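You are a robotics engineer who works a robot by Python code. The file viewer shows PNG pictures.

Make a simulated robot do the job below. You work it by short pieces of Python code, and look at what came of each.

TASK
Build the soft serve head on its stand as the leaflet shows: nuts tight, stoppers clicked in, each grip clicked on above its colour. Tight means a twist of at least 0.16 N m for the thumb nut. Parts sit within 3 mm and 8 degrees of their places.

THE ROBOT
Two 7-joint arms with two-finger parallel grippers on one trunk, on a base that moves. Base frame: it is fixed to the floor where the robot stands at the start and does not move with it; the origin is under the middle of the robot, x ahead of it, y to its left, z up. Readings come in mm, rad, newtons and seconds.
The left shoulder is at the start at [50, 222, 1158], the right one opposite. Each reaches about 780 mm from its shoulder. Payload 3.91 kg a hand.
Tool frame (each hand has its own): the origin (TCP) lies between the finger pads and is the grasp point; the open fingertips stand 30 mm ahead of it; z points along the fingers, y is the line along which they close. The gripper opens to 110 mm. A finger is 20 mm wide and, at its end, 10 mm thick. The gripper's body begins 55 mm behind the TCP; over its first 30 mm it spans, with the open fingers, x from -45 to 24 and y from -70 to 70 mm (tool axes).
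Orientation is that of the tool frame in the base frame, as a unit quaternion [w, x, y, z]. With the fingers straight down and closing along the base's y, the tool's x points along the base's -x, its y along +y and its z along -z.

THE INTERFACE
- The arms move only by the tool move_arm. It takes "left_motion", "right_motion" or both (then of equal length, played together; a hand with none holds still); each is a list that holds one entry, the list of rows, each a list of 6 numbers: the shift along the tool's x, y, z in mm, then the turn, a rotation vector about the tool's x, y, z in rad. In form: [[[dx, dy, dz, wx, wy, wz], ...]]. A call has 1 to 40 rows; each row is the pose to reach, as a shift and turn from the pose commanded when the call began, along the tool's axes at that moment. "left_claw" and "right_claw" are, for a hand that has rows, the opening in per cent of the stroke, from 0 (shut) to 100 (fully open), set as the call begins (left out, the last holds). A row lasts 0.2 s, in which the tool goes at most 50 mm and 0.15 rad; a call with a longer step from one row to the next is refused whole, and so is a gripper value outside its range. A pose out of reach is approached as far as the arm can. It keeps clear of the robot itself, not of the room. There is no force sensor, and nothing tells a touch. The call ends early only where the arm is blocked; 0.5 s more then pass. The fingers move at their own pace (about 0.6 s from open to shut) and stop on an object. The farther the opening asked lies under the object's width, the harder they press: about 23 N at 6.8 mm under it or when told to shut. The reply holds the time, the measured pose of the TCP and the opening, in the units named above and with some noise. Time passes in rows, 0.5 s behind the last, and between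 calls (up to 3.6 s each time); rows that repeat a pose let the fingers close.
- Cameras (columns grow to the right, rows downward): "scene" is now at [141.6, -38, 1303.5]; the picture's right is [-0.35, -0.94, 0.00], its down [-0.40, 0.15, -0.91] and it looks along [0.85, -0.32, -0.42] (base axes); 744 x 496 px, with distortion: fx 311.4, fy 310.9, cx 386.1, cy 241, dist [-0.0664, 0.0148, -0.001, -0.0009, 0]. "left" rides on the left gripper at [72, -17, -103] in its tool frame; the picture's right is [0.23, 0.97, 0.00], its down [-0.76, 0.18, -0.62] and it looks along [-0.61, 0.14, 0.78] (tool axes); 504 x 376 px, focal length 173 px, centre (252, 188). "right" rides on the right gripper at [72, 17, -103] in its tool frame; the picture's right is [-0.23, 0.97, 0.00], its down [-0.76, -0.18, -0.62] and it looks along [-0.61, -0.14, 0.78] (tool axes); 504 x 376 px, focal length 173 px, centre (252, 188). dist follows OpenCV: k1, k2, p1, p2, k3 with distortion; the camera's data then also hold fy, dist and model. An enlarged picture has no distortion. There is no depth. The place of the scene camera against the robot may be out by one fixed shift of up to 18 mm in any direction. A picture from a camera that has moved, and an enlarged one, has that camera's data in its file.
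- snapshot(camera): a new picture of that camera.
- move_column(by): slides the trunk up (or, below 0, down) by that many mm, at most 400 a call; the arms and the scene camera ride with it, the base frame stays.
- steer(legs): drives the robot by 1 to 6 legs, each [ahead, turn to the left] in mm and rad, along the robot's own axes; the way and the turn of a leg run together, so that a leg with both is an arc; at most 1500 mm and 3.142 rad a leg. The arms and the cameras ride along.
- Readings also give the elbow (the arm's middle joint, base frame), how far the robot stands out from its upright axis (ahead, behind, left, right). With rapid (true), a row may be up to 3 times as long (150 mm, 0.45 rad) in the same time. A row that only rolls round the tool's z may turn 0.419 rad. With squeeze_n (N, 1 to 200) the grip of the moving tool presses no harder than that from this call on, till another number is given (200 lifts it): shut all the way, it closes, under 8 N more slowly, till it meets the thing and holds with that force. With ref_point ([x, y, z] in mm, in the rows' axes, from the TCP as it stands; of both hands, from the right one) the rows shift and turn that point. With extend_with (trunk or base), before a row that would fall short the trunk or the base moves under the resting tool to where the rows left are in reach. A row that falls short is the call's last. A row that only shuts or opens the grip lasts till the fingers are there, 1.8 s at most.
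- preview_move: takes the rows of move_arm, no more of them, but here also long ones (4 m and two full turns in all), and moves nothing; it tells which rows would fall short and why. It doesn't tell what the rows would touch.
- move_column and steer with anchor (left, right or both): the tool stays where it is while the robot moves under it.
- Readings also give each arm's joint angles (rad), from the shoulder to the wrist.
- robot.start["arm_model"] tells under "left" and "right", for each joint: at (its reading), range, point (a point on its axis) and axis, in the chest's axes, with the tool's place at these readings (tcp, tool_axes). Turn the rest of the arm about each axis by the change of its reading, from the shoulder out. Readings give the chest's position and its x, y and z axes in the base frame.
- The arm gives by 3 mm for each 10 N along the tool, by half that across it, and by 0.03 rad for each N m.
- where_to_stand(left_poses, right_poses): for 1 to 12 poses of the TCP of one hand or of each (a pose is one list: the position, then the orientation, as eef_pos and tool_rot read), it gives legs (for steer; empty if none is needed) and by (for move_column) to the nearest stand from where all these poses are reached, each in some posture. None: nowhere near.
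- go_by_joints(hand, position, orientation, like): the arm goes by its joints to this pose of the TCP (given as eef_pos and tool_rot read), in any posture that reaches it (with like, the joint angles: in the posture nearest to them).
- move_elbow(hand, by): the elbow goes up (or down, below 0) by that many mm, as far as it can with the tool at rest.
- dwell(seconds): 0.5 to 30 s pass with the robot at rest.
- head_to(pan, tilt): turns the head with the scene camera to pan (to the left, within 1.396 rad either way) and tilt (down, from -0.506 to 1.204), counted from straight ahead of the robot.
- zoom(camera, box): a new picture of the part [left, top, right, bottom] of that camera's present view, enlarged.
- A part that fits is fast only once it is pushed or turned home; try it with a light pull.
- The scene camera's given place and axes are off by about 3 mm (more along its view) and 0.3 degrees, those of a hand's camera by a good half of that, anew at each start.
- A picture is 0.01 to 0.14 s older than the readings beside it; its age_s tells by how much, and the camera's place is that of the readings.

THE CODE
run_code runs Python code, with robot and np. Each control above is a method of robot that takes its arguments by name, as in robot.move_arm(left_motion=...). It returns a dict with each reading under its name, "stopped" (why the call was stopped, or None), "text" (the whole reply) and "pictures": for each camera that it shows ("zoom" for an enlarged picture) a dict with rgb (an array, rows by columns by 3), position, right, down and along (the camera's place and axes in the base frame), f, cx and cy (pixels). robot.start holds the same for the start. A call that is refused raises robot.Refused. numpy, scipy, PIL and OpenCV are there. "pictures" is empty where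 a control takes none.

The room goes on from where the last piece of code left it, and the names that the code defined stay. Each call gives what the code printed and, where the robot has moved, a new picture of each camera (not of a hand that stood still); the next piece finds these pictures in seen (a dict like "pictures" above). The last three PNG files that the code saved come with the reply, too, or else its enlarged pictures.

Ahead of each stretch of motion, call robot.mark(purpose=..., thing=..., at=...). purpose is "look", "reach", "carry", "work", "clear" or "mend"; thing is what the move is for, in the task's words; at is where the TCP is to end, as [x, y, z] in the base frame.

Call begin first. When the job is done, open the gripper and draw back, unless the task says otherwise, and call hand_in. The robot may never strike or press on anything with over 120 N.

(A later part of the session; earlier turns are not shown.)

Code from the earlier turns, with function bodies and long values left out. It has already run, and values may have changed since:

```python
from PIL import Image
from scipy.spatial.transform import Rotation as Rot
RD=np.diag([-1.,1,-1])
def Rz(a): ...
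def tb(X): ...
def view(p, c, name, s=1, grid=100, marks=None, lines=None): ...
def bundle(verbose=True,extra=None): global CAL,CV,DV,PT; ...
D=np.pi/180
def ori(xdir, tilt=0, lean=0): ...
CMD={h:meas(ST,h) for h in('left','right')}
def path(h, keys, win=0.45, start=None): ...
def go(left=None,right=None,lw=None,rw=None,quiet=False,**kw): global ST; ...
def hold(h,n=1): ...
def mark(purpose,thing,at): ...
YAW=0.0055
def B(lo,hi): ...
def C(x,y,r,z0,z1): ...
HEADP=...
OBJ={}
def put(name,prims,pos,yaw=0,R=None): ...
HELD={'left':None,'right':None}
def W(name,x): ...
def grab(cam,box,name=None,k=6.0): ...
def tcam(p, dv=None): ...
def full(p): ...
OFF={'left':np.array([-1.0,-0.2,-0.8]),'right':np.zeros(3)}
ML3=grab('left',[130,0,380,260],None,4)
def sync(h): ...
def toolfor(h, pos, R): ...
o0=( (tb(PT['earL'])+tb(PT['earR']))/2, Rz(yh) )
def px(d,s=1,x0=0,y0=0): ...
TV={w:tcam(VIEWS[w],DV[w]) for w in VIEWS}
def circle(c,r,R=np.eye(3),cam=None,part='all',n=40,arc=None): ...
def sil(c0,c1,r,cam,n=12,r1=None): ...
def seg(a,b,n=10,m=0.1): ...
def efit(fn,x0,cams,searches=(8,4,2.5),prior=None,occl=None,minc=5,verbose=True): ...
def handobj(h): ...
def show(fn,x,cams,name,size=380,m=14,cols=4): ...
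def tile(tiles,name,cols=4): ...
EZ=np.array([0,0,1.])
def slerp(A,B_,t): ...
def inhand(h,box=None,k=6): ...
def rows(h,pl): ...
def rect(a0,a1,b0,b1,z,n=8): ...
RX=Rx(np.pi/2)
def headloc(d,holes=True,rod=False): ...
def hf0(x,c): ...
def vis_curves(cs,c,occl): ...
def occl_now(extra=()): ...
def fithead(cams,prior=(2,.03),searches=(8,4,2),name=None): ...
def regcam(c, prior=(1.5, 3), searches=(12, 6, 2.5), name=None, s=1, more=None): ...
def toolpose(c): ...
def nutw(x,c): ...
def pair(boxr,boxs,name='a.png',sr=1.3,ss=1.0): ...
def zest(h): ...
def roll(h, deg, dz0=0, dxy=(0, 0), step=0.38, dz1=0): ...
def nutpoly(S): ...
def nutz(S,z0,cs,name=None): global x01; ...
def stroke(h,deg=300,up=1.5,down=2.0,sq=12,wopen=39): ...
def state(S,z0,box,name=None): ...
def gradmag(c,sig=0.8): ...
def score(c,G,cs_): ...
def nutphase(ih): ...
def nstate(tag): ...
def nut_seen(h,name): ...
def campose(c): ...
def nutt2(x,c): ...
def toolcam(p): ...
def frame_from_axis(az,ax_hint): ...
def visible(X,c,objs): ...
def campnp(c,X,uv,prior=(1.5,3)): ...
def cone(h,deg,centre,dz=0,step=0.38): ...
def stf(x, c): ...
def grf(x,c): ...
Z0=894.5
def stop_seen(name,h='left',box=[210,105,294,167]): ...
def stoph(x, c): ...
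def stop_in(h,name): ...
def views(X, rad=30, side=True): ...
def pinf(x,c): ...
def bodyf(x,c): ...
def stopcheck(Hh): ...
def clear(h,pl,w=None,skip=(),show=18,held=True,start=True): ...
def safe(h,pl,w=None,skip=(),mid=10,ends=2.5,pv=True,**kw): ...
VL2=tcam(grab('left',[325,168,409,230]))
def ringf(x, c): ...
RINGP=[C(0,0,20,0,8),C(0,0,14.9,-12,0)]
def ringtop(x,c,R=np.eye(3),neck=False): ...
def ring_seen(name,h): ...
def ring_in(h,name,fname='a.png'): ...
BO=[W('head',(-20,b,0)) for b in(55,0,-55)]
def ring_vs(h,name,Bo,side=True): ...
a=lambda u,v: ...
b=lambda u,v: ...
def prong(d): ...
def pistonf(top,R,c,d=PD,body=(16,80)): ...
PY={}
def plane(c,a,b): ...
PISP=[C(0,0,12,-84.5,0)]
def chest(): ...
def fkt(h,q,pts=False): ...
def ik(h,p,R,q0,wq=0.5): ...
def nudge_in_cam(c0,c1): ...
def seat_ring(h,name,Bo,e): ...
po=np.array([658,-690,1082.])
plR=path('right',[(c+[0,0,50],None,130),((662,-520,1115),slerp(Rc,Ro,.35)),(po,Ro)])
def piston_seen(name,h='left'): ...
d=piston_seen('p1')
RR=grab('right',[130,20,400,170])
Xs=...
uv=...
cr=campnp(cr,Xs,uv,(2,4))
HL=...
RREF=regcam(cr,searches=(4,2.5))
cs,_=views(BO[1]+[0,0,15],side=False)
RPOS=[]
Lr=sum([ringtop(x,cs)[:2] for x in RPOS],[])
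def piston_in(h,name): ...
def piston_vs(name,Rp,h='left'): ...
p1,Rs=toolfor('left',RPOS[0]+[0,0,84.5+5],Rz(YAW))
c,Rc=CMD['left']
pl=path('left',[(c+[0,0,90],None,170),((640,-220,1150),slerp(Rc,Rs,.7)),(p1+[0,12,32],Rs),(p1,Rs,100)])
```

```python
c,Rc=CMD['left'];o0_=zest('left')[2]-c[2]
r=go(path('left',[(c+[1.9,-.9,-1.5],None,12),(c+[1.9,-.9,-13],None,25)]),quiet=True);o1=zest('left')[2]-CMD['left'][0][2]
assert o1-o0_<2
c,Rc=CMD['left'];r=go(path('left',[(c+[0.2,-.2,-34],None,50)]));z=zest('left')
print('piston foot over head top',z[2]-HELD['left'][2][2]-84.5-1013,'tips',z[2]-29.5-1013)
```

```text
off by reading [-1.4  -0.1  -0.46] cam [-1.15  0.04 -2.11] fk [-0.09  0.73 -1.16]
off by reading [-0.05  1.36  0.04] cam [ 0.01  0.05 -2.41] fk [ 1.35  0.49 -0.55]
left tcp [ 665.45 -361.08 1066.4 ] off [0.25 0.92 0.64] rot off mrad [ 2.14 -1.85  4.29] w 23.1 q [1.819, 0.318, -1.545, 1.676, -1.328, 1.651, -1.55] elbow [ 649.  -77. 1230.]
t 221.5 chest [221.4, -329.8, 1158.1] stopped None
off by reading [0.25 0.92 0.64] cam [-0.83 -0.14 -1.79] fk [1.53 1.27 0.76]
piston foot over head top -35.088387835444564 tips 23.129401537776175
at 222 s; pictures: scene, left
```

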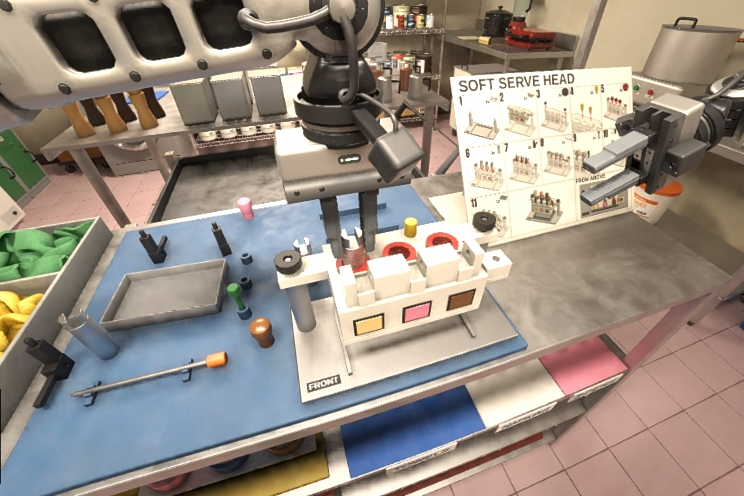

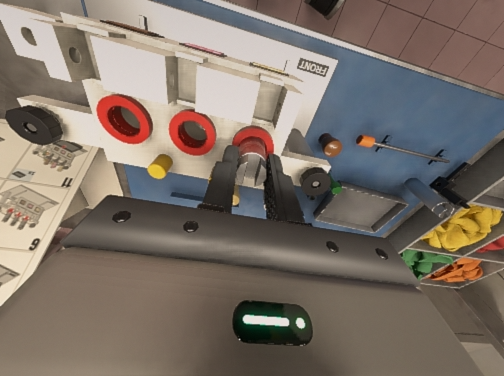

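```python
c3=tcam(ML3);Bc=o0[0]+o0[1]@np.array([-20,-55,0])
Ls=[(circle(Bc-EZ*z,15.85),col) for z,col in((0,(0,255,255)),(40,(255,0,0)),(50,(0,255,0)))]
q=dict(TV['ML2']);q['rgb']=(255*(q['rgb']/255.)**0.6).astype(np.uint8)
t1=view(q,[535,375,685,525],None,3.2,0,lines=Ls)
tl=[t1]
def brt(c,g=0.5): q=dict(c);q['rgb']=(255*(c['rgb']/255.)**g).astype(np.uint8);return q
tl.append(view(brt(TV['M1']),[80,1110,580,1610],None,.96,0))
tl.append(view(brt(TV['ML1']),[1820,480,2090,750],None,480/270,0))
tl.append(view(brt(TV['M1']),[870,420,1110,660],None,2,0))
tl.append(view(brt(VL2),[0,0,400,400],None,1.2,0))
tl.append(view(brt(TV['M0']),[440,190,600,350],None,3,0))
tile([t[:480,:480] for t in tl],'a.png',3)
```

```text
at 222 s; pictures: a.png
```

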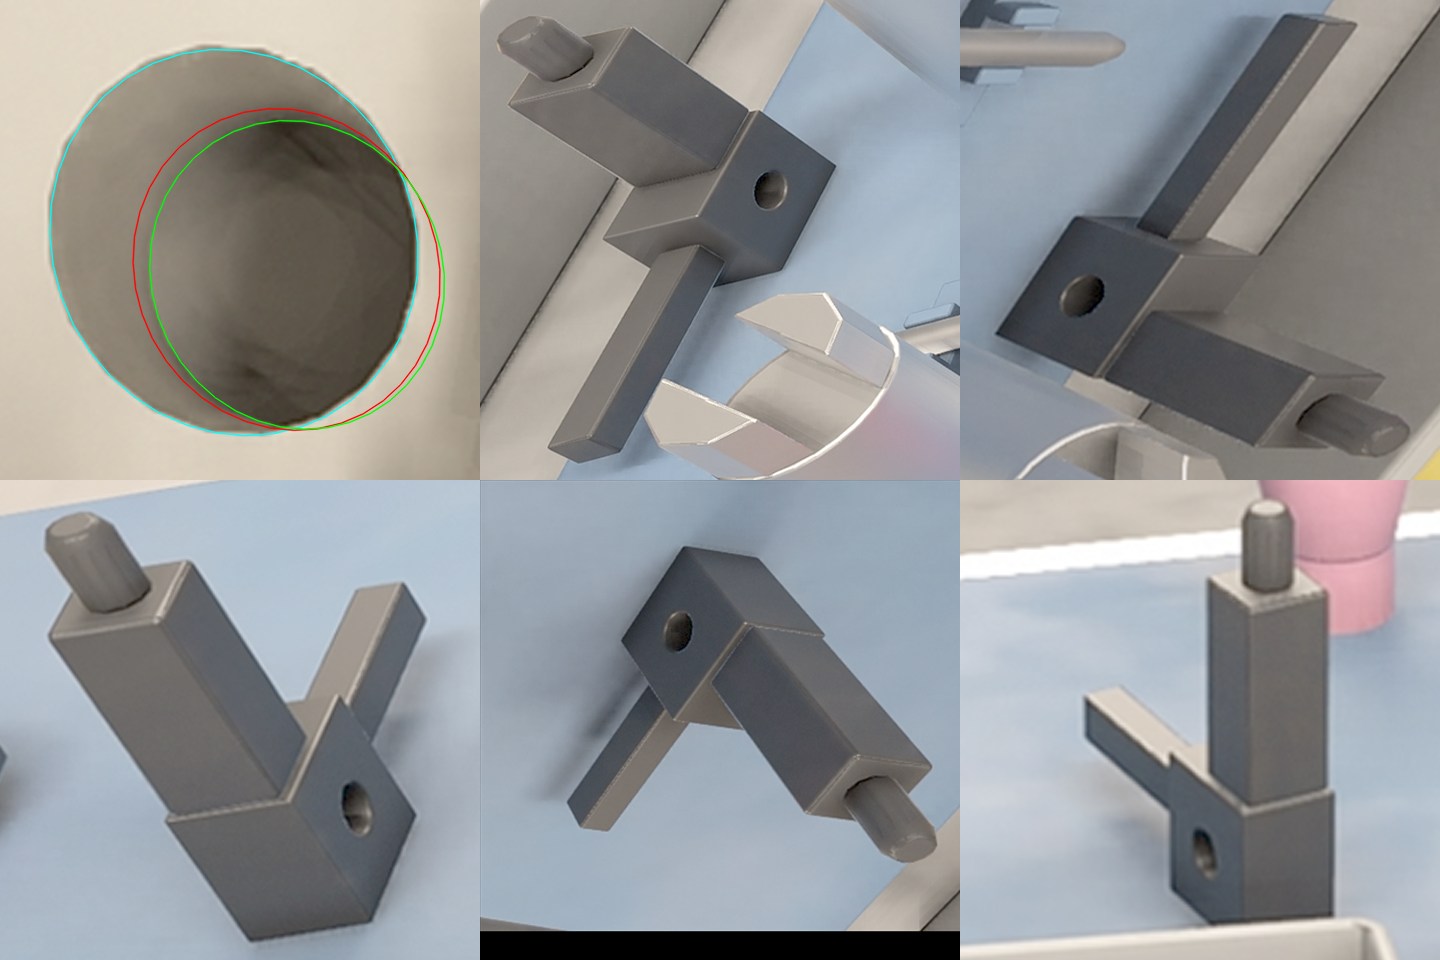

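```python
c,Rc=CMD['left'];r=go(path('left',[(c+[0,0,-13.8],None,30)]));z=zest('left')
print('piston foot over head top',z[2]-HELD['left'][2][2]-84.5-1013,'tips',z[2]-29.5-1013)
def piston_set(Rp,z0,cams,name='a.png',occ=()):
    fn=lambda x,c:pistonf(np.array(x[:3]),Rz(x[3]),c,dict(s=5,r=11.6,h=13),body=None)
    Gs=[gradmag(c,1.2) for c in cams]
    best=max((sum(score(c,G,fn([Rp[0],Rp[1],z,YAW+y*D],c)) for c,G in zip(cams,Gs)),z,y) for z in np.arange(z0-4,z0+3,.5) for y in(-6,-3,0,3,6))
    x=efit(fn,[Rp[0],Rp[1],best[1],YAW+best[2]*D],cams,(5,3,2),prior=[1,1,2,.1],occl=['head',handobj('left')]+list(occ),verbose=False)
    print('piston top in head frame',OBJ['head']['R'].T@(x[:3]-OBJ['head']['t']),'slot vs head deg',(x[3]-0.0087)/D)
    if name: show(fn,x,cams,name,400,20)
    return x
cs,cr=views(RPOS[0]+[0,0,20]);x=piston_set(RPOS[0],1049,[cs,cr])
```

```text
left tcp [ 664.04 -359.66 1053.3 ] off [-1.16  2.34  1.34] rot off mrad [ 0.15 -1.99  4.29] w 23.1 q [1.798, 0.325, -1.559, 1.696, -1.349, 1.628, -1.541] elbow [ 651.  -73. 1222.]
t 223.0 chest [221.4, -329.7, 1158.1] stopped None
off by reading [-1.16  2.34  1.34] cam [-0.73  0.48  0.99] fk [0.6  1.99 1.96]
piston foot over head top -47.32926191750835 tips 10.888527455712392
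register: few points 3
efit [-0.23  0.01 -0.58 -0.15 -0.84 -0.18] n [231] inl 0.93
efit [ 0.31  0.1   0.02 -1.75  1.4   0.47] n [227] inl 0.81
piston top in head frame [-20.07  55.38  37.32] slot vs head deg 0.0917047147259395
at 223 s; pictures: scene, left, a.png
```

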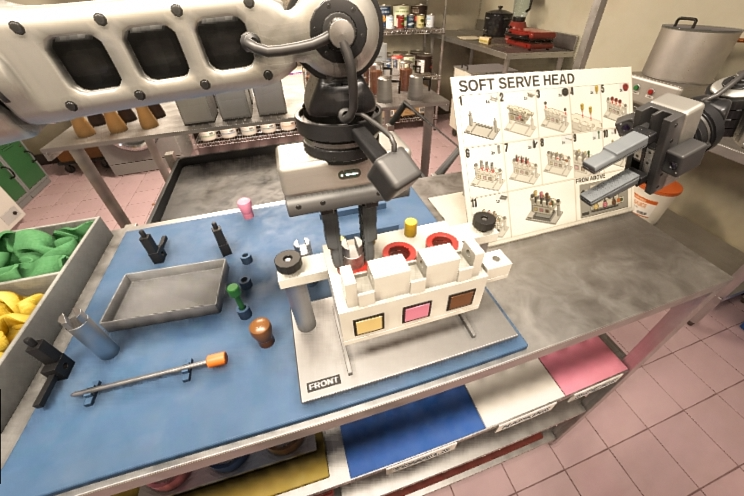

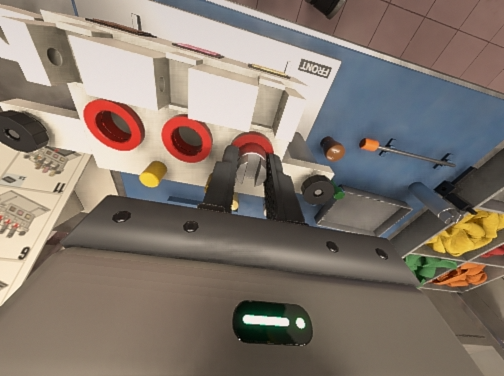

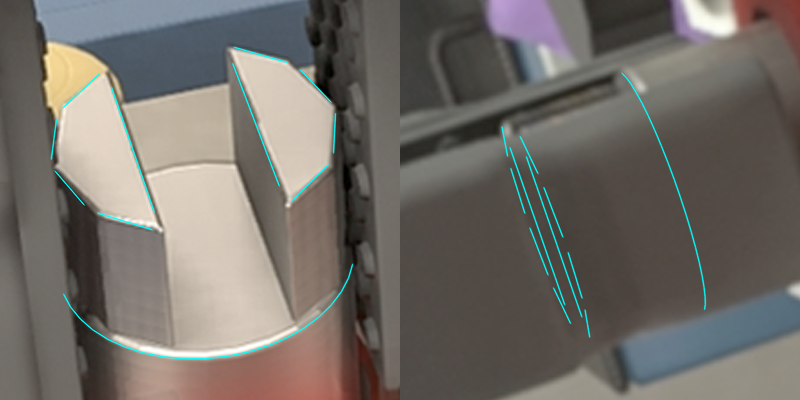

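```python
put('p1',PISP,x[:3],x[3]);HELD['left']=None
c,Rc=CMD['left'];Rn=ori(180+PY['p2'][3]/D);pn=W('p2',(0,0,3.5))+[0.5,-2.2,0]
pl=path('left',[(c+[0,0,48],None,130),((700,-130,1090),Rn),(pn+[0,0,44],Rn,150)])
safe('left',pl,38,mid=6,ends=1);clear('left',path('left',[(pn,Rn,80)],start=pl[-1]),38)
mark('clear','piston',c+[0,0,48])
go(hold('left'),lw=38,quiet=True)
mark('reach','second piston',pn)
r=go(pl);d=piston_seen('p2')
cs,cr=views(RPOS[0]+[0,0,20]);x=piston_set(RPOS[0],1049,[cs,cr],'b.png');put('p1',PISP,x[:3],x[3])
```

```text
clear left 14 rows; p1 3.8@2[2, -19, 30]; ring1 6.7@0[-8, 19, 30]; ring2 7.5@0[2, -29, 30]; head 14.7@0[-8, 29, 30]; st2 16.2@0[-10, -24, 24]
clear left 5 rows; p2 4.9@2[-2, 19, 20]; l1 17.7@4[-10, 29, 24]
left tcp [ 717.29  -26.47 1025.2 ] off [ 0.3   1.11 -1.3 ] rot off mrad [-0.7   1.88  2.14] w 38.1 q [1.768, 1.318, -1.604, 1.92, -1.468, 1.7, -1.752] elbow [ 506.  170. 1175.]
t 226.8 chest [220.0, -330.1, 1159.2] stopped None
efit [716.48 -27.2    0.57] n [110] inl 0.76
part minus hand [-0.46 -0.66] slot 32.62416159210816 hand by cam [-0.05  1.05 -0.21]
register: few points 2
efit [-0.23 -0.11  0.33  0.1  -0.98 -0.3 ] n [239] inl 0.94
efit [ 0.1   0.25 -0.4  -1.69  1.8   0.52] n [227] inl 0.79
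piston top in head frame [-19.68  55.91  34.45] slot vs head deg -0.04070251747043528
at 227 s; pictures: scene, left, a.png, b.png
```

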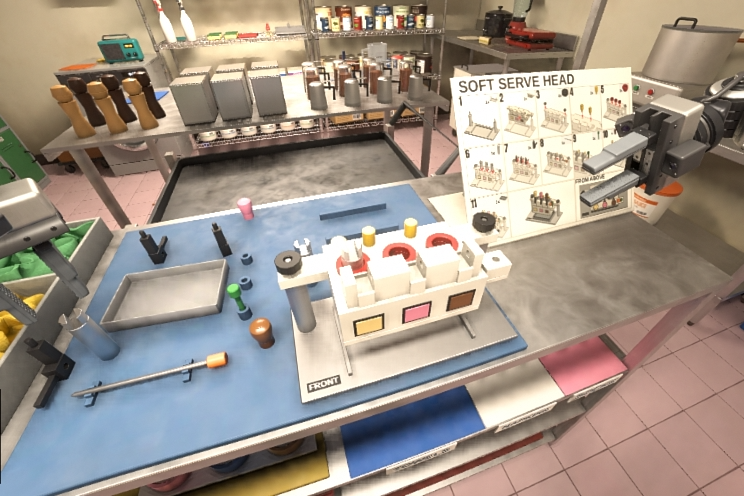

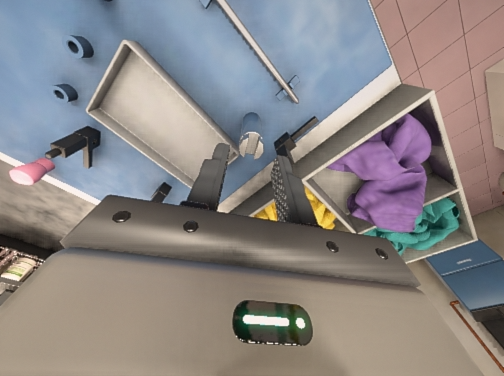

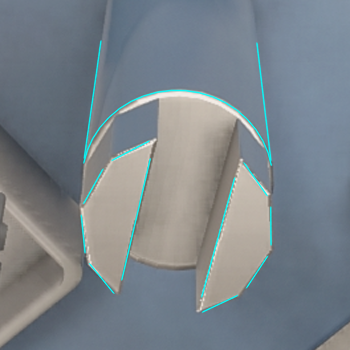

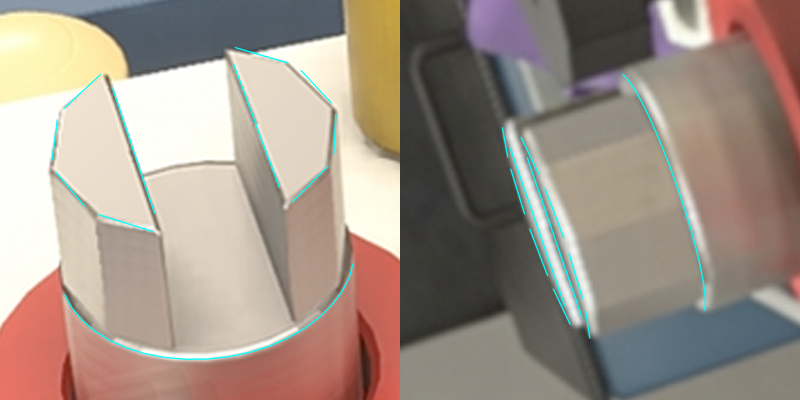

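```python
VL1=tcam(grab('left',[255,103,339,165]));VL3=tcam(grab('left',[5,118,110,190]))
c,Rc=CMD['left']
r=go(path('left',[(c+[d[0],d[1],-12],None,70),(c+[d[0],d[1],-42.3],None,80)]),quiet=True)
r=go(hold('left'),lw=0)
x=piston_in('left','p2');OFF['left']=np.array([-0.3,1.5,0.])
p1,Rs=toolfor('left',RPOS[1]+[0,0,84.5+6],Rz(0.0087));c,Rc=CMD['left'];print(p1,Rs[:,0])
pl=path('left',[(c+[0,0,90],None,170),((680,-230,1160),slerp(Rc,Rs,.8)),(p1+[0,10,42],Rs),(p1,Rs,100)])
safe('left',pl,24,mid=8)
mark('carry','second piston',p1)
r=go(pl);sync('left')
def piston_vs(name,Rp,h='left'):
    cs,cr=views(Rp+[0,0,35],rad=40);o=OBJ[name];x0=o['t']-o['R'][:,2]*84.5;zf=zest(h)[2]-HELD[h][2][2]-84.5
    def fn(x,c):
        R=Rot.from_rotvec([x[2],x[3],0]).as_matrix();b=np.array([x[0],x[1],zf])
        return sil(b+R[:,2]*5,b+R[:,2]*56,12,c,26)
    x=efit(fn,[*x0[:2],0,0],[cs,cr],(12,6,2.5),prior=[2,2,.02,.02],occl=['head',handobj(h)]+[k for k in PY if k!=name]);e=np.array([x[0],x[1],zf])-Rp;print('vs ring',e,'lean deg',x[2:]/D)
    show(lambda x,c:fn(x,c)+[circle(Rp,13.2)],x,[cs,cr],'b.png',400,20);return e,x[2:]
e,ln=piston_vs('p2',RPOS[1])
```

```text
left tcp [715.11 -26.78 982.5 ] off [-1.42  1.47 -1.7 ] rot off mrad [-0.7   1.87 -0.25] w 23.2 q [1.679, 1.332, -1.642, 1.946, -1.534, 1.59, -1.745] elbow [ 505.  170. 1166.]
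t 229.0 chest [220.0, -330.1, 1159.2] stopped None
efit [-1.46 -0.08  5.09  0.02] n [76] inl 0.68
slot in hand deg 1.3395993278756873
[ 661.75 -416.12 1116.74] [-1.    0.01  0.  ]
clear left 17 rows; p2>ring2 5.9@16[-13, 0, 90]; p2>table 7.0@0[-13, 0, 90]; p2>head 14.2@16[-12, 6, 90]; p2>p1 17.6@13[-2, 12, 90]
left tcp [ 662.42 -415.93 1118.1 ] off [0.66 0.19 1.36] rot off mrad [ 2.25 -3.87  3.51] w 23.2 q [1.965, 0.119, -1.574, 1.422, -1.194, 1.67, -1.621] elbow [ 628. -129. 1272.]
t 232.8 chest [220.2, -329.5, 1158.0] stopped None
efit [-0.25 -0.03 -0.32 -0.23 -0.72 -0.26] n [232] inl 0.93
efit [ 0.44  0.18 -0.39 -1.82  2.35  1.28] n [210] inl 0.74
off by reading [0.66 0.19 1.36] cam [-0.89  0.18  1.48] fk [0.34 0.7  1.48]
efit [ 663.58 -414.25    0.01   -0.01] n [47, 39] inl 1.00
vs ring [0.66 0.47 7.44] lean deg [ 0.76 -0.42]
at 233 s; pictures: scene, left, a.png, b.png
```

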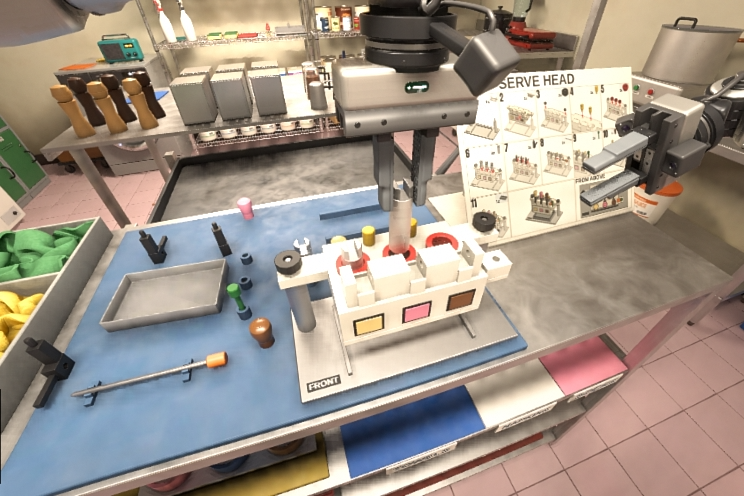

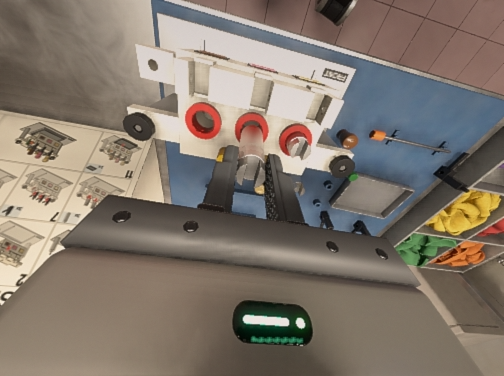

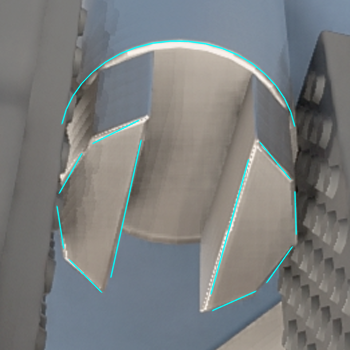

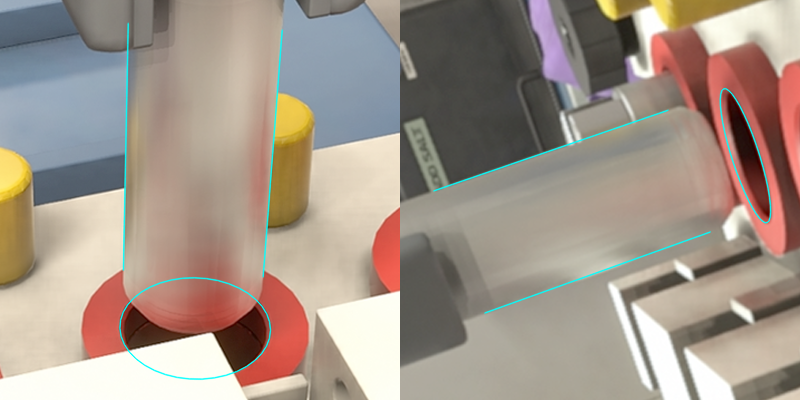

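```python
def sink(name,Rp,e):
    c,Rc=CMD['left'];o0_=zest('left')[2]-c[2];tot=e[2]+58
    go(path('left',[(c+[-e[0],-e[1],-2],None,14),(c+[-e[0],-e[1],-e[2]-8],None,30)]),quiet=True);o1=zest('left')[2]-CMD['left'][0][2]
    assert o1-o0_<2.2
    c,Rc=CMD['left'];go(path('left',[(c+[0,0,-42],None,60),(c+[0,0,-50.3],None,25)]));z=zest('left')
    cs,cr=views(Rp+[0,0,20]);return piston_set(Rp,1048,[cs,cr],occ=[k for k in PY if k!=name])
x=sink('p2',RPOS[1],e)
```

```text
off by reading [0.66 0.19 1.36] cam [-0.89  0.18  1.48] fk [0.34 0.7  1.48]
off by reading [0.77 0.28 1.1 ] cam [ 0.12  0.41 -0.56] fk [0.29 0.93 0.54]
left tcp [ 662.19 -416.47 1051.9 ] off [1.1  0.12 0.9 ] rot off mrad [ 4.24 -3.74  3.51] w 23.2 q [1.859, 0.133, -1.644, 1.51, -1.288, 1.559, -1.578] elbow [ 642. -129. 1243.]
t 236.3 chest [220.2, -329.5, 1158.0] stopped None
off by reading [1.1  0.12 0.9 ] cam [-0.87 -0.44  1.14] fk [0.64 0.42 1.41]
efit [-0.18 -0.03 -0.29 -0.04 -0.77 -0.36] n [235] inl 0.93
efit [ 0.19 -0.07 -0.08 -2.63  2.59 -0.02] n [211] inl 0.79
piston top in head frame [-20.53  -1.04  34.34] slot vs head deg -0.8167010532029116
at 236 s; pictures: scene, left, a.png
```

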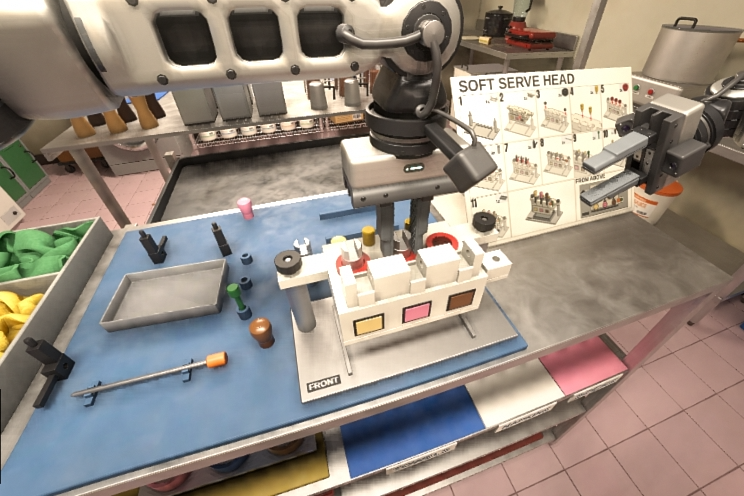

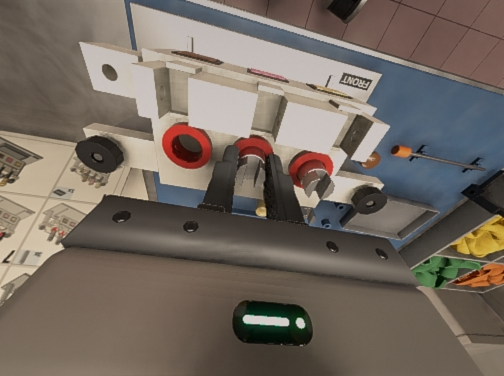

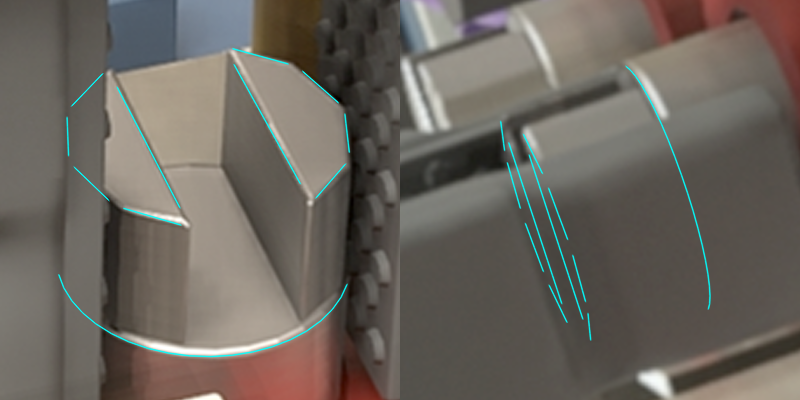

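```python
put('p2',PISP,x[:3],x[3]);HELD['left']=None
c,Rc=CMD['left'];Rn=ori(180+PY['p3'][3]/D);pn=W('p3',(0,0,4.5))+[-0.8,-1.8,0]
pl=path('left',[(c+[0,0,45],None,130),(pn+[-10,-10,108],Rn),(pn+[0,0,44],Rn,150)])
safe('left',pl,38,mid=6,ends=1);clear('left',path('left',[(pn,Rn,80)],start=pl[-1]),38)
mark('clear','second piston',c+[0,0,45])
go(hold('left'),lw=38,quiet=True)
mark('reach','third piston',pn)
r=go(pl);d=piston_seen('p3')
```

```text
clear left 10 rows; p2 3.4@2[2, -19, 30]; ring2 5.3@0[-8, 19, 30]; ring3 7.3@0[-2, -29, 30]; ring1 9.5@0[-2, 29, 30]; p1 11.9@2[2, 29, 30]; head 13.5@0[-8, 29, 30]
clear left 5 rows; p3 5.3@4[-2, 19, 7]
left tcp [ 766.81 -304.69 1027.5 ] off [-0.88  0.93  0.  ] rot off mrad [-3.97 -0.45  0.22] w 37.9 q [1.789, 0.431, -1.698, 1.449, -1.367, 1.56, -1.843] elbow [ 650.  -43. 1217.]
t 239.2 chest [220.2, -329.5, 1158.1] stopped None
efit [ 768.48 -304.61    0.11] n [93] inl 0.57
part minus hand [1.85 0.06] slot 6.2350741828170255 hand by cam [-1.06  0.96  0.33]
at 239 s; pictures: scene, left, a.png
```

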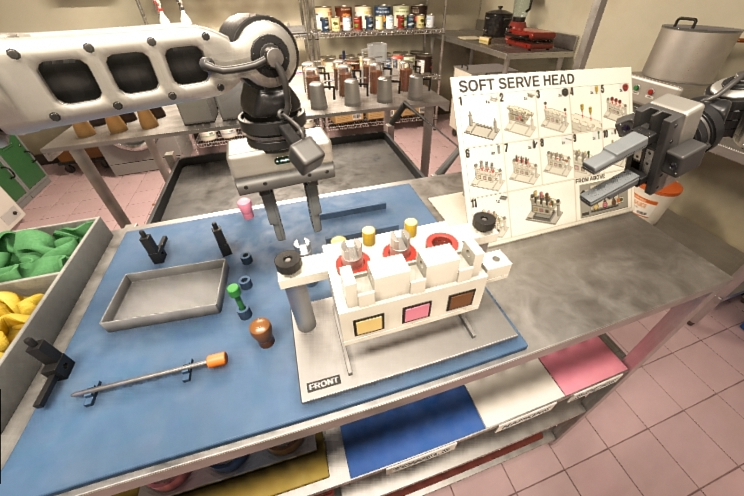

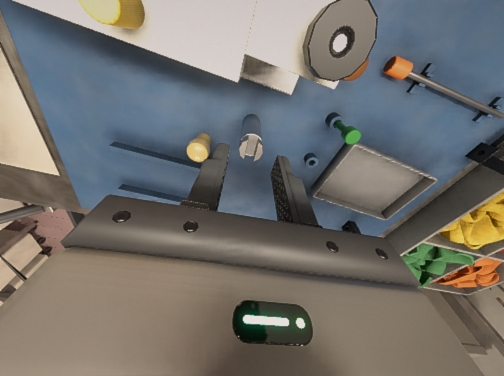

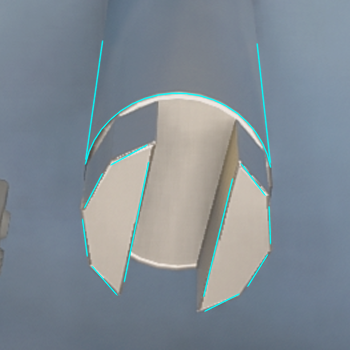

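```python
c,Rc=CMD['left']
r=go(path('left',[(c+[1.2,0,-12],None,70),(c+[1.2,0,-43.7],None,80)]),quiet=True)
r=go(hold('left'),lw=0)
x=piston_in('left','p3');OFF['left']=np.array([0.2,1.5,0.8])
HELD['left']=('p3',RD@Rz(0.6*D),HELD['left'][2])
p1,Rs=toolfor('left',RPOS[2]+[0,0,84.5+6],Rz(0.0087));c,Rc=CMD['left'];print(p1,Rs[:,0])
pl=path('left',[(c+[0,0,100],None,170),((745,-400,1152),Rs),(p1+[12,0,36],Rs),(p1,Rs,100)])
safe('left',pl,24,mid=8)
mark('carry','third piston',p1)
r=go(pl);sync('left')
e,ln=piston_vs('p3',RPOS[2])
```

```text
left tcp [ 768.62 -306.06  984.9 ] off [-0.28 -0.43  1.1 ] rot off mrad [-2.21  1.76  0.22] w 23.3 q [1.716, 0.431, -1.73, 1.461, -1.428, 1.485, -1.834] elbow [ 652.  -43. 1197.]
t 241.1 chest [220.1, -329.5, 1158.1] stopped None
efit [-0.54 -0.08  5.42  0.  ] n [79] inl 0.82
slot in hand deg 0.280669685633972
[ 664.04 -472.06 1116.24] [-1.  0.  0.]
clear left 13 rows; p3>ring3 5.1@12[-13, 0, 90]; p3>table 6.0@0[-13, 0, 90]; p3>head 13.4@12[-11, 6, 90]
left tcp [ 664.11 -470.62 1116.  ] off [ 0.08  1.44 -0.24] rot off mrad [ 0.14 -1.99  0.72] w 23.3 q [1.958, -0.079, -1.585, 1.171, -1.199, 1.677, -1.667] elbow [ 616. -188. 1269.]
t 244.0 chest [220.2, -329.5, 1157.6] stopped None
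efit [-0.25  0.22 -0.62 -0.92 -0.8  -0.5 ] n [271] inl 0.91
efit [ 0.19  0.19 -0.06 -2.15  2.39  0.3 ] n [201] inl 0.78
off by reading [ 0.08  1.44 -0.24] cam [-1.01  1.05 -0.1 ] fk [-0.95  1.47  0.61]
efit [ 664.44 -469.39    0.01   -0.01] n [48, 48] inl 0.90
vs ring [-0.33  1.25  5.29] lean deg [ 0.73 -0.36]
at 244 s; pictures: scene, left, a.png, b.png
```

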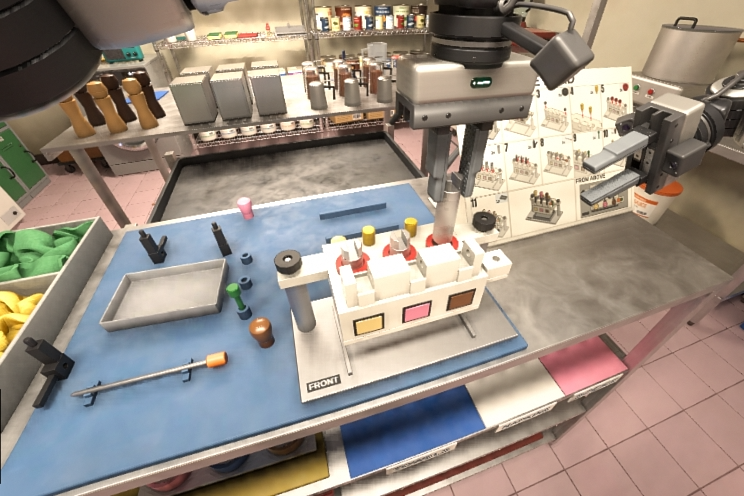

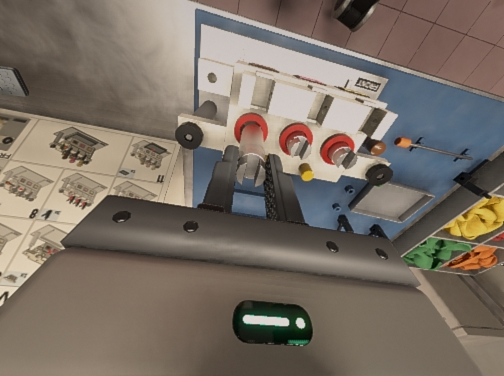

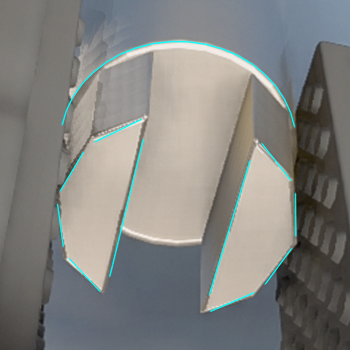

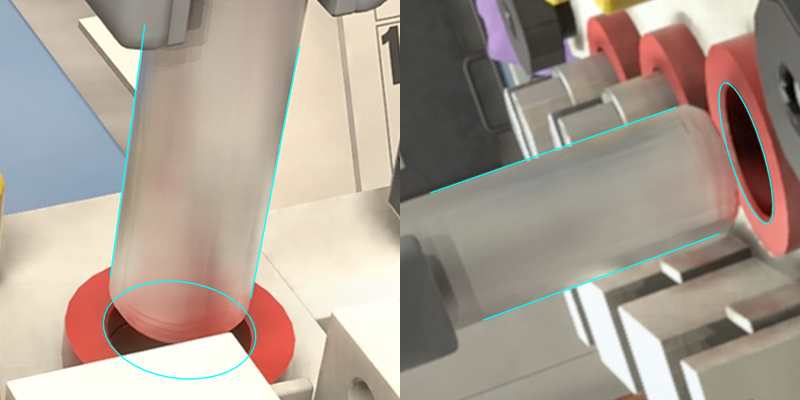

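```python
x=sink('p3',RPOS[2],np.array([-0.1,0.5,e[2]]));put('p3',PISP,x[:3],x[3])
LD=dict(bl=11.,bw=7.8,bh=25.,p0=-11.,p1=3.,pw=7.,ph=57.,r=4.,pt=69.,al=53.,aw=3.,a0=12.,a1=20.,hz=13.,hr=3.6)
def levprims(d): return [B((-d['bl'],-d['bw'],0),(d['bl'],d['bw'],d['bh'])),B((d['p0'],-d['pw'],d['bh']),(d['p1'],d['pw'],d['ph'])),C((d['p0']+d['p1'])/2,0,d['r'],d['ph'],d['pt']),B((d['bl'],-d['aw'],d['a0']),(d['al'],d['aw'],d['a1']))]
def bedges(lo,hi,skip=(),st=2.5,ref=None):
    L=[];c=[lo,hi]
    for ax in range(3):
        o=[i for i in range(3) if i!=ax]
        for i in(0,1):
            for j in(0,1):
                if any((a_,s_) in skip for a_,s_ in((o[0],i),(o[1],j))): continue
                p=np.zeros(3);q=np.zeros(3);p[o[0]]=q[o[0]]=c[i][o[0]];p[o[1]]=q[o[1]]=c[j][o[1]];p[ax]=lo[ax];q[ax]=hi[ax]
                L.append(seg(p,q,int(max(3,(ref or (hi-lo))[ax]/st)) if ref else 8,.1))
    return L
def leverf(t,R,c,d=LD):
    P=levprims(d);L=bedges(P[0][1],P[0][2],ref=(22,16,25))+bedges(P[1][1],P[1][2],[(2,0)],ref=(14,14,32))+bedges(P[3][1],P[3][2],[(0,0)],ref=(42,6,8))
    L+=[circle(np.array([0,s*d['bw'],d['hz']]),d['hr'],RX,n=16) for s in(-1,1)]
    L=[a@R.T+t for a in L];pc=t+R@np.array([P[2][1],0,0])
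    return L+sil(pc+R[:,2]*(d['ph']+1),pc+R[:,2]*(d['pt']-2),d['r'],c,6)+[circle(pc+R[:,2]*d['pt'],d['r']-1.3,R,n=14)]
def levinit(k):
    top={'l2':tb(PT['lev2top']),'l3':tb(PT['lev3top']),'l1':np.array([707.2,25.3,963])}[k]
    cams={'l1':[TV['M0'],TV['M1'],TV['ML1']],'l2':[TV['M0'],TV['M1'],TV['ML1']],'l3':[TV['M0'],TV['M1']]}[k];Gs=[gradmag(c,1.5) for c in cams];best=[]
    for y in range(-180,180,3):
        if (k=='l1')!=(abs(y)>90): continue
        R=Rz(y*D);t=np.array([top[0],top[1],Z0])+R@[4,0,0];o=dict(pr=levprims(LD),t=t,R=R)
        best.append((sum(score(c,G,vis_curves(leverf(t,R,c),c,[o])) for c,G in zip(cams,Gs)),y,t))
    b=max(best,key=lambda a:a[0]);return np.r_[b[2][:2],b[1]*D],cams
LI={k:levinit(k) for k in('l1','l2','l3')};print({k:(v[0][:2],v[0][2]/D) for k,v in LI.items()})
```

```text
off by reading [ 0.08  1.44 -0.24] cam [-1.01  1.05 -0.1 ] fk [-0.95  1.47  0.61]
off by reading [-0.05  2.14 -0.65] cam [ 0.98  1.04 -0.4 ] fk [ 0.22  1.43 -0.03]
left tcp [ 663.32 -472.15 1052.7 ] off [-0.82  0.41  0.05] rot off mrad [ 0.14 -1.99  0.72] w 23.3 q [1.854, -0.061, -1.651, 1.264, -1.276, 1.566, -1.623] elbow [ 627. -186. 1238.]
t 247.5 chest [220.2, -329.5, 1157.7] stopped None
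off by reading [-0.82  0.41  0.05] cam [-0.97  0.56  0.4 ] fk [-0.97  0.99  0.51]
register: few points 2
efit [-0.11 -0.09 -0.47  0.05 -0.2  -0.35] n [231] inl 0.92
efit [ 0.37 -0.06  0.04 -3.39  3.68  0.21] n [201] inl 0.80
piston top in head frame [-19.85 -56.23  34.87] slot vs head deg 0.0005452965905049375
{'l1': (array([703.2,  25.3]), np.float64(-180.0)), 'l2': (array([902.4 , -49.48]), np.float64(-6.0)), 'l3': (array([ 888.32, -164.32]), np.float64(14.999999999999998))}
at 248 s; pictures: scene, left, a.png
```

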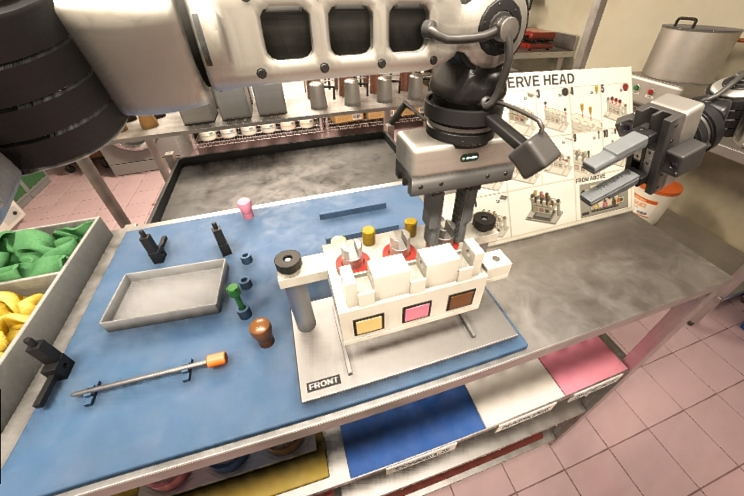

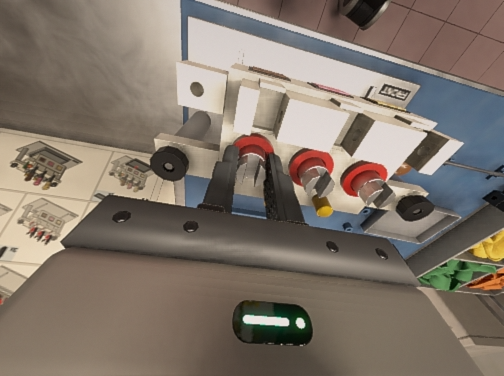

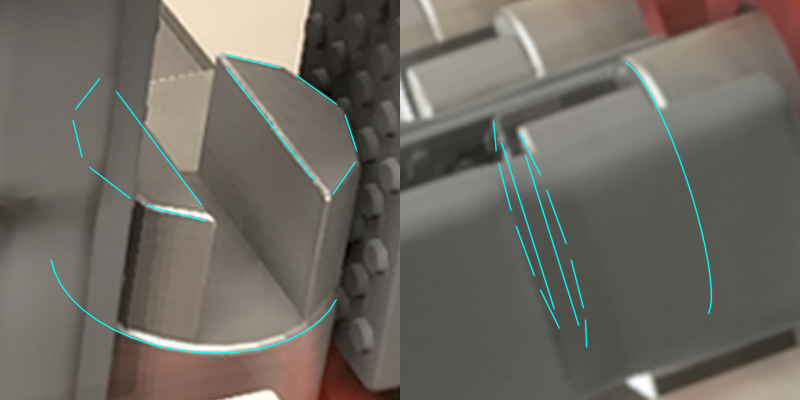

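```python
lk=list(LD);tl=[];LP={}
def viscurv_fixed(fn,x0,cams,objs):
    # visibility of each curve point, frozen at x0
    keep={id(c):[visible(a,c,objs) for a in fn(x0,c)] for c in cams}
    def f2(x,c):
        out=[]
        for a,ok in zip(fn(x,c),keep[id(c)]):
            for g in np.split(np.arange(len(a)),np.where(np.diff(ok.astype(int))!=0)[0]+1):
                if ok[g[0]] and len(g)>1: out.append(a[g])
        return out
    return f2
def fitall(x,searches):
    for k in('l2','l1','l3'):
        cams=LI[k][1];x0=np.r_[LP.get(k,LI[k][0]),[LD[a] for a in lk]]
        fn=lambda x,c:leverf(np.array([x[0],x[1],Z0]),Rz(x[2]),c,dict(zip(lk,x[3:])))
        o=dict(pr=levprims(LD),t=np.array([x0[0],x0[1],Z0]),R=Rz(x0[2]));f2=viscurv_fixed(fn,x0,cams,[o])
        xx=efit(f2,x0,cams,searches,prior=[2,2,.1]+[x if k!='l3' else .05]*len(lk),verbose=False,minc=3);LP[k]=xx[:3]
        print(k,xx[:2],round(xx[2]/D,1),{a:round(float(b),1) for a,b in zip(lk,xx[3:])})
        if k!='l3': LD.update(zip(lk,xx[3:]))
        if searches[0]<5: tl.extend(show(f2,xx,cams[:2] if k=='l3' else cams[1:],None,480,10))
fitall(1.5,(10,6,3));fitall(.5,(3,2));tile(tl,'a.png',3)
```

```text
l2 [903.72 -48.6 ] -1.9 {'bl': 11.8, 'bw': 7.9, 'bh': 23.4, 'p0': -11.8, 'p1': 1.5, 'pw': 6.7, 'ph': 56.2, 'r': 3.8, 'pt': 69.1, 'al': 53.1, 'aw': 3.3, 'a0': 8.4, 'a1': 15.7, 'hz': 12.2, 'hr': 3.5}
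l1 [703.28  25.78] -180.2 {'bl': 11.8, 'bw': 7.8, 'bh': 23.5, 'p0': -11.7, 'p1': 1.7, 'pw': 6.5, 'ph': 56.1, 'r': 3.8, 'pt': 69.0, 'al': 49.8, 'aw': 3.4, 'a0': 8.2, 'a1': 15.3, 'hz': 11.9, 'hr': 3.7}
l3 [ 889.04 -163.85] 16.6 {'bl': 11.8, 'bw': 7.8, 'bh': 23.5, 'p0': -11.7, 'p1': 1.7, 'pw': 6.8, 'ph': 56.1, 'r': 3.8, 'pt': 69.0, 'al': 49.8, 'aw': 2.9, 'a0': 8.2, 'a1': 15.8, 'hz': 11.9, 'hr': 3.7}
l2 [903.77 -48.52] -1.8 {'bl': 11.8, 'bw': 7.9, 'bh': 23.3, 'p0': -11.8, 'p1': 1.6, 'pw': 6.7, 'ph': 56.1, 'r': 3.8, 'pt': 69.0, 'al': 49.9, 'aw': 3.3, 'a0': 8.2, 'a1': 15.5, 'hz': 12.1, 'hr': 3.5}
l1 [703.29  25.8 ] -180.2 {'bl': 11.8, 'bw': 7.8, 'bh': 23.5, 'p0': -11.7, 'p1': 1.7, 'pw': 6.6, 'ph': 56.1, 'r': 3.8, 'pt': 69.1, 'al': 49.8, 'aw': 3.4, 'a0': 8.2, 'a1': 15.3, 'hz': 11.9, 'hr': 3.7}
l3 [ 889.04 -163.83] 16.6 {'bl': 11.8, 'bw': 7.8, 'bh': 23.5, 'p0': -11.7, 'p1': 1.7, 'pw': 6.8, 'ph': 56.1, 'r': 3.8, 'pt': 69.1, 'al': 49.8, 'aw': 2.9, 'a0': 8.2, 'a1': 15.9, 'hz': 11.9, 'hr': 3.7}
at 248 s; pictures: a.png
```

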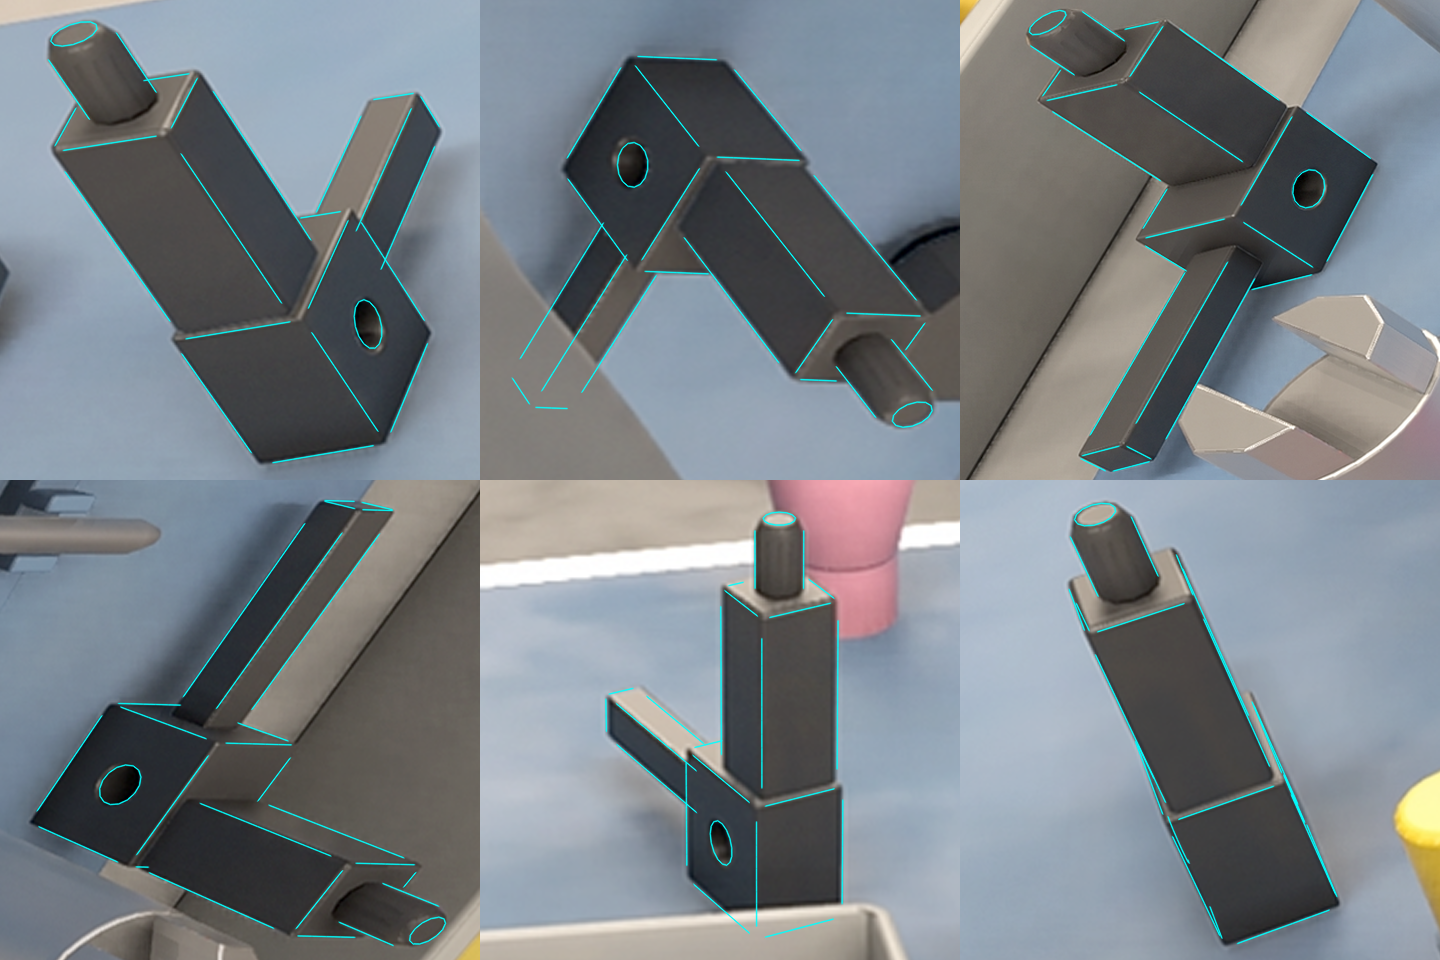

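```python
LD.update(bl=11.85,bw=7.85,bh=23.6,p0=-11.85,p1=1.8,pw=6.8,ph=56.1,r=3.8,pt=69.05,al=49.8,aw=3.35,a0=8.2,a1=15.6,hz=12,hr=3.6)
def pocketloc(x):
    L=[]
    for b in(-55,0,55):
        for a in x[:4]: L.append(seg((a,b-8,x[4]),(a,b+8,x[4]),8))
        L.append(seg((x[2],b-8,x[5]),(x[2],b+8,x[5]),8))
    return L
pf=lambda x,c:[a@o0[1].T+o0[0] for a in pocketloc(x)]
HP0=HEADP[:7];h0=dict(pr=HP0,t=o0[0],R=o0[1])
c3=regcam(tcam(ML3),searches=(8,4,2)) if False else None
for init in([-78.1,-75.6,-50.6,-48.1,19,14],[-78.1,-75.6,-50.6,-48.1,20.5,14]):
    cams=[TV[w] for w in('M0','M1','ML1','MR1','ML2')]
    x=efit(pf,init,cams,(3,2,1.5),prior=[1]*6,occl=[h0,handobj('left')],minc=3)
PK=x
c=TV['ML2'];t1=view(c,[690,410,840,560],None,3.2,0,lines=pf(x,c));c=TV['M1'];t2=view(c,[2220,160,2370,310],None,3.2,0,lines=pf(x,c));c=TV['ML1'];t3=view(c,[750,1040,860,1150],None,480/110,0,lines=pf(x,c))
tile([t[:480,:480] for t in(t1,t2,t3)],'a.png',3)
```

```text
efit [-78.52 -75.57 -50.22 -47.35  18.81  14.02] n [45, 105, 111, 18, 79] inl 0.97
efit [-78.13 -75.49 -50.2  -47.36  20.52  14.02] n [40, 70, 60, 13, 79] inl 0.84
Traceback (most recent call last):
  File "code114", line 17, in <module>
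    tile([t[:480,:480] for t in(t1,t2,t3)],'a.png',3)
    ~~~~^^^^^^^^^^^^^^^^^^^^^^^^^^^^^^^^^^^^^^^^^^^^^
  File "code34", line 59, in tile
    Image.fromarray(np.vstack([np.hstack(tiles[i:i+cols]) for i in range(0,len(tiles),cols)])).save(name)
                               ~~~~~~~~~^^^^^^^^^^^^^^^^^
ValueError: all the input array dimensions except for the concatenation axis must match exactly, but along dimension 0, the array at index 0 has size 480 and the array at index 2 has size 479
at 248 s; pictures: none, as the robot has not moved
```

```python
def tile(tiles,name,cols=4):
    H_=max(t.shape[0] for t in tiles);W_=max(t.shape[1] for t in tiles);tiles=[np.pad(t,((0,H_-t.shape[0]),(0,W_-t.shape[1]),(0,0))) for t in tiles]
    cols=min(cols,len(tiles))
    while len(tiles)%cols: tiles.append(np.zeros_like(tiles[0]))
    Image.fromarray(np.vstack([np.hstack(tiles[i:i+cols]) for i in range(0,len(tiles),cols)])).save(name)
HEADP[:]=HEADP[:7]+[B((x0,b-8.6,0),(x1,b+8.6,19)) for b in(-55,0,55) for x0,x1 in((-78.5,-75.6),(-50.3,-47.4))]+[B((-76,b-8.6,0),(-50,b+8.6,14)) for b in(-55,0,55)]+[C(-20,b,9,-72,-58) for b in(-55,0,55)]
HEADP[2:6]=[B((-76,8.6,0),(-50,46.4,34.9)),B((-76,-46.4,0),(-50,-8.6,34.9)),B((-76,63.6,0),(-50,75,34.9)),B((-76,-75,0),(-50,-63.6,34.9))]
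OBJ['head']['pr']=HEADP
LEVP=levprims(LD)
for k in LP: put(k,LEVP,(LP[k][0],LP[k][1],Z0),LP[k][2])
HELD['left']=None
c,Rc=CMD['left'];Rn=ori(LP['l1'][2]/D);pn=W('l1',(-5,0,56))+[0.5,-2.4,0]
pl=path('left',[(c+[0,0,45],None,130),((690,-100,1085),Rn,240),(pn+[0,0,90],Rn,200),(pn+[0,0,52],Rn,150)])
safe('left',pl,34,mid=6,ends=1);clear('left',path('left',[(pn,Rn,80)],start=pl[-1]),30)
mark('clear','third piston',c+[0,0,45])
go(hold('left'),lw=34,quiet=True)
mark('reach','lever',pn)
r=go(pl)
def lever_seen(name,h='left'):
    c=tcam(grab(h,[200,85,304,190]));o=OBJ[name];G=gradmag(c,1.2);y0=LP[name][2]
    fn=viscurv_fixed(lambda x,cc:leverf(np.array([x[0],x[1],Z0]),Rz(x[2]),cc),[*o['t'][:2],y0],[c],[o,handobj(h)])
    best=max((score(c,G,fn([o['t'][0]+a,o['t'][1]+b,y0],c)),a,b) for a in np.arange(-4,4.1,.5) for b in np.arange(-4,4.1,.5))
    x=efit(fn,[*(o['t'][:2]+best[1:]),y0],[c],(4,2),minc=3);show(fn,x,[c],'a.png',450,20);p,R=toolpose(c);post=x[:2]+(Rz(x[2])@[-5,0,0])[:2]
    dy=(x[2]-np.arctan2(R[1,0],R[0,0])+np.pi/2)%np.pi-np.pi/2
    print('post minus hand',post-p[:2],'yaw vs hand deg',dy/D,'hand by cam',p-CMD[h][0]);return post-p[:2],dy
d,dy=lever_seen('l1')
```

```text
clear left 17 rows; p3 4.0@0[2, 17, 11]; ring3 7.2@0[-8, 17, 30]; p2 10.5@2[2, 27, 30]; ring2 13.0@0[2, 27, 30]; l1 14.1@16[2, 17, 30]; p1 15.0@6[8, -27, 30]; head 15.5@0[-8, 27, 30]
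clear left 6 rows; l1 5.3@5[-2, 15, 30]
left tcp [ 708.99   25.58 1003.1 ] off [0.2 2.2 0.6] rot off mrad [ 0.13 -1.99  3.06] w 34.2 q [1.796, 1.459, -1.696, 1.916, -1.515, 1.653, -2.477] elbow [ 472.  188. 1168.]
t 251.8 chest [219.5, -329.4, 1158.7] stopped None
efit [702.27  25.2   -3.15] n [186] inl 0.76
post minus hand [ 0.19 -1.17] yaw vs hand deg 0.01567539704560868 hand by cam [-1.71  2.97  1.05]
at 252 s; pictures: scene, left, a.png
```

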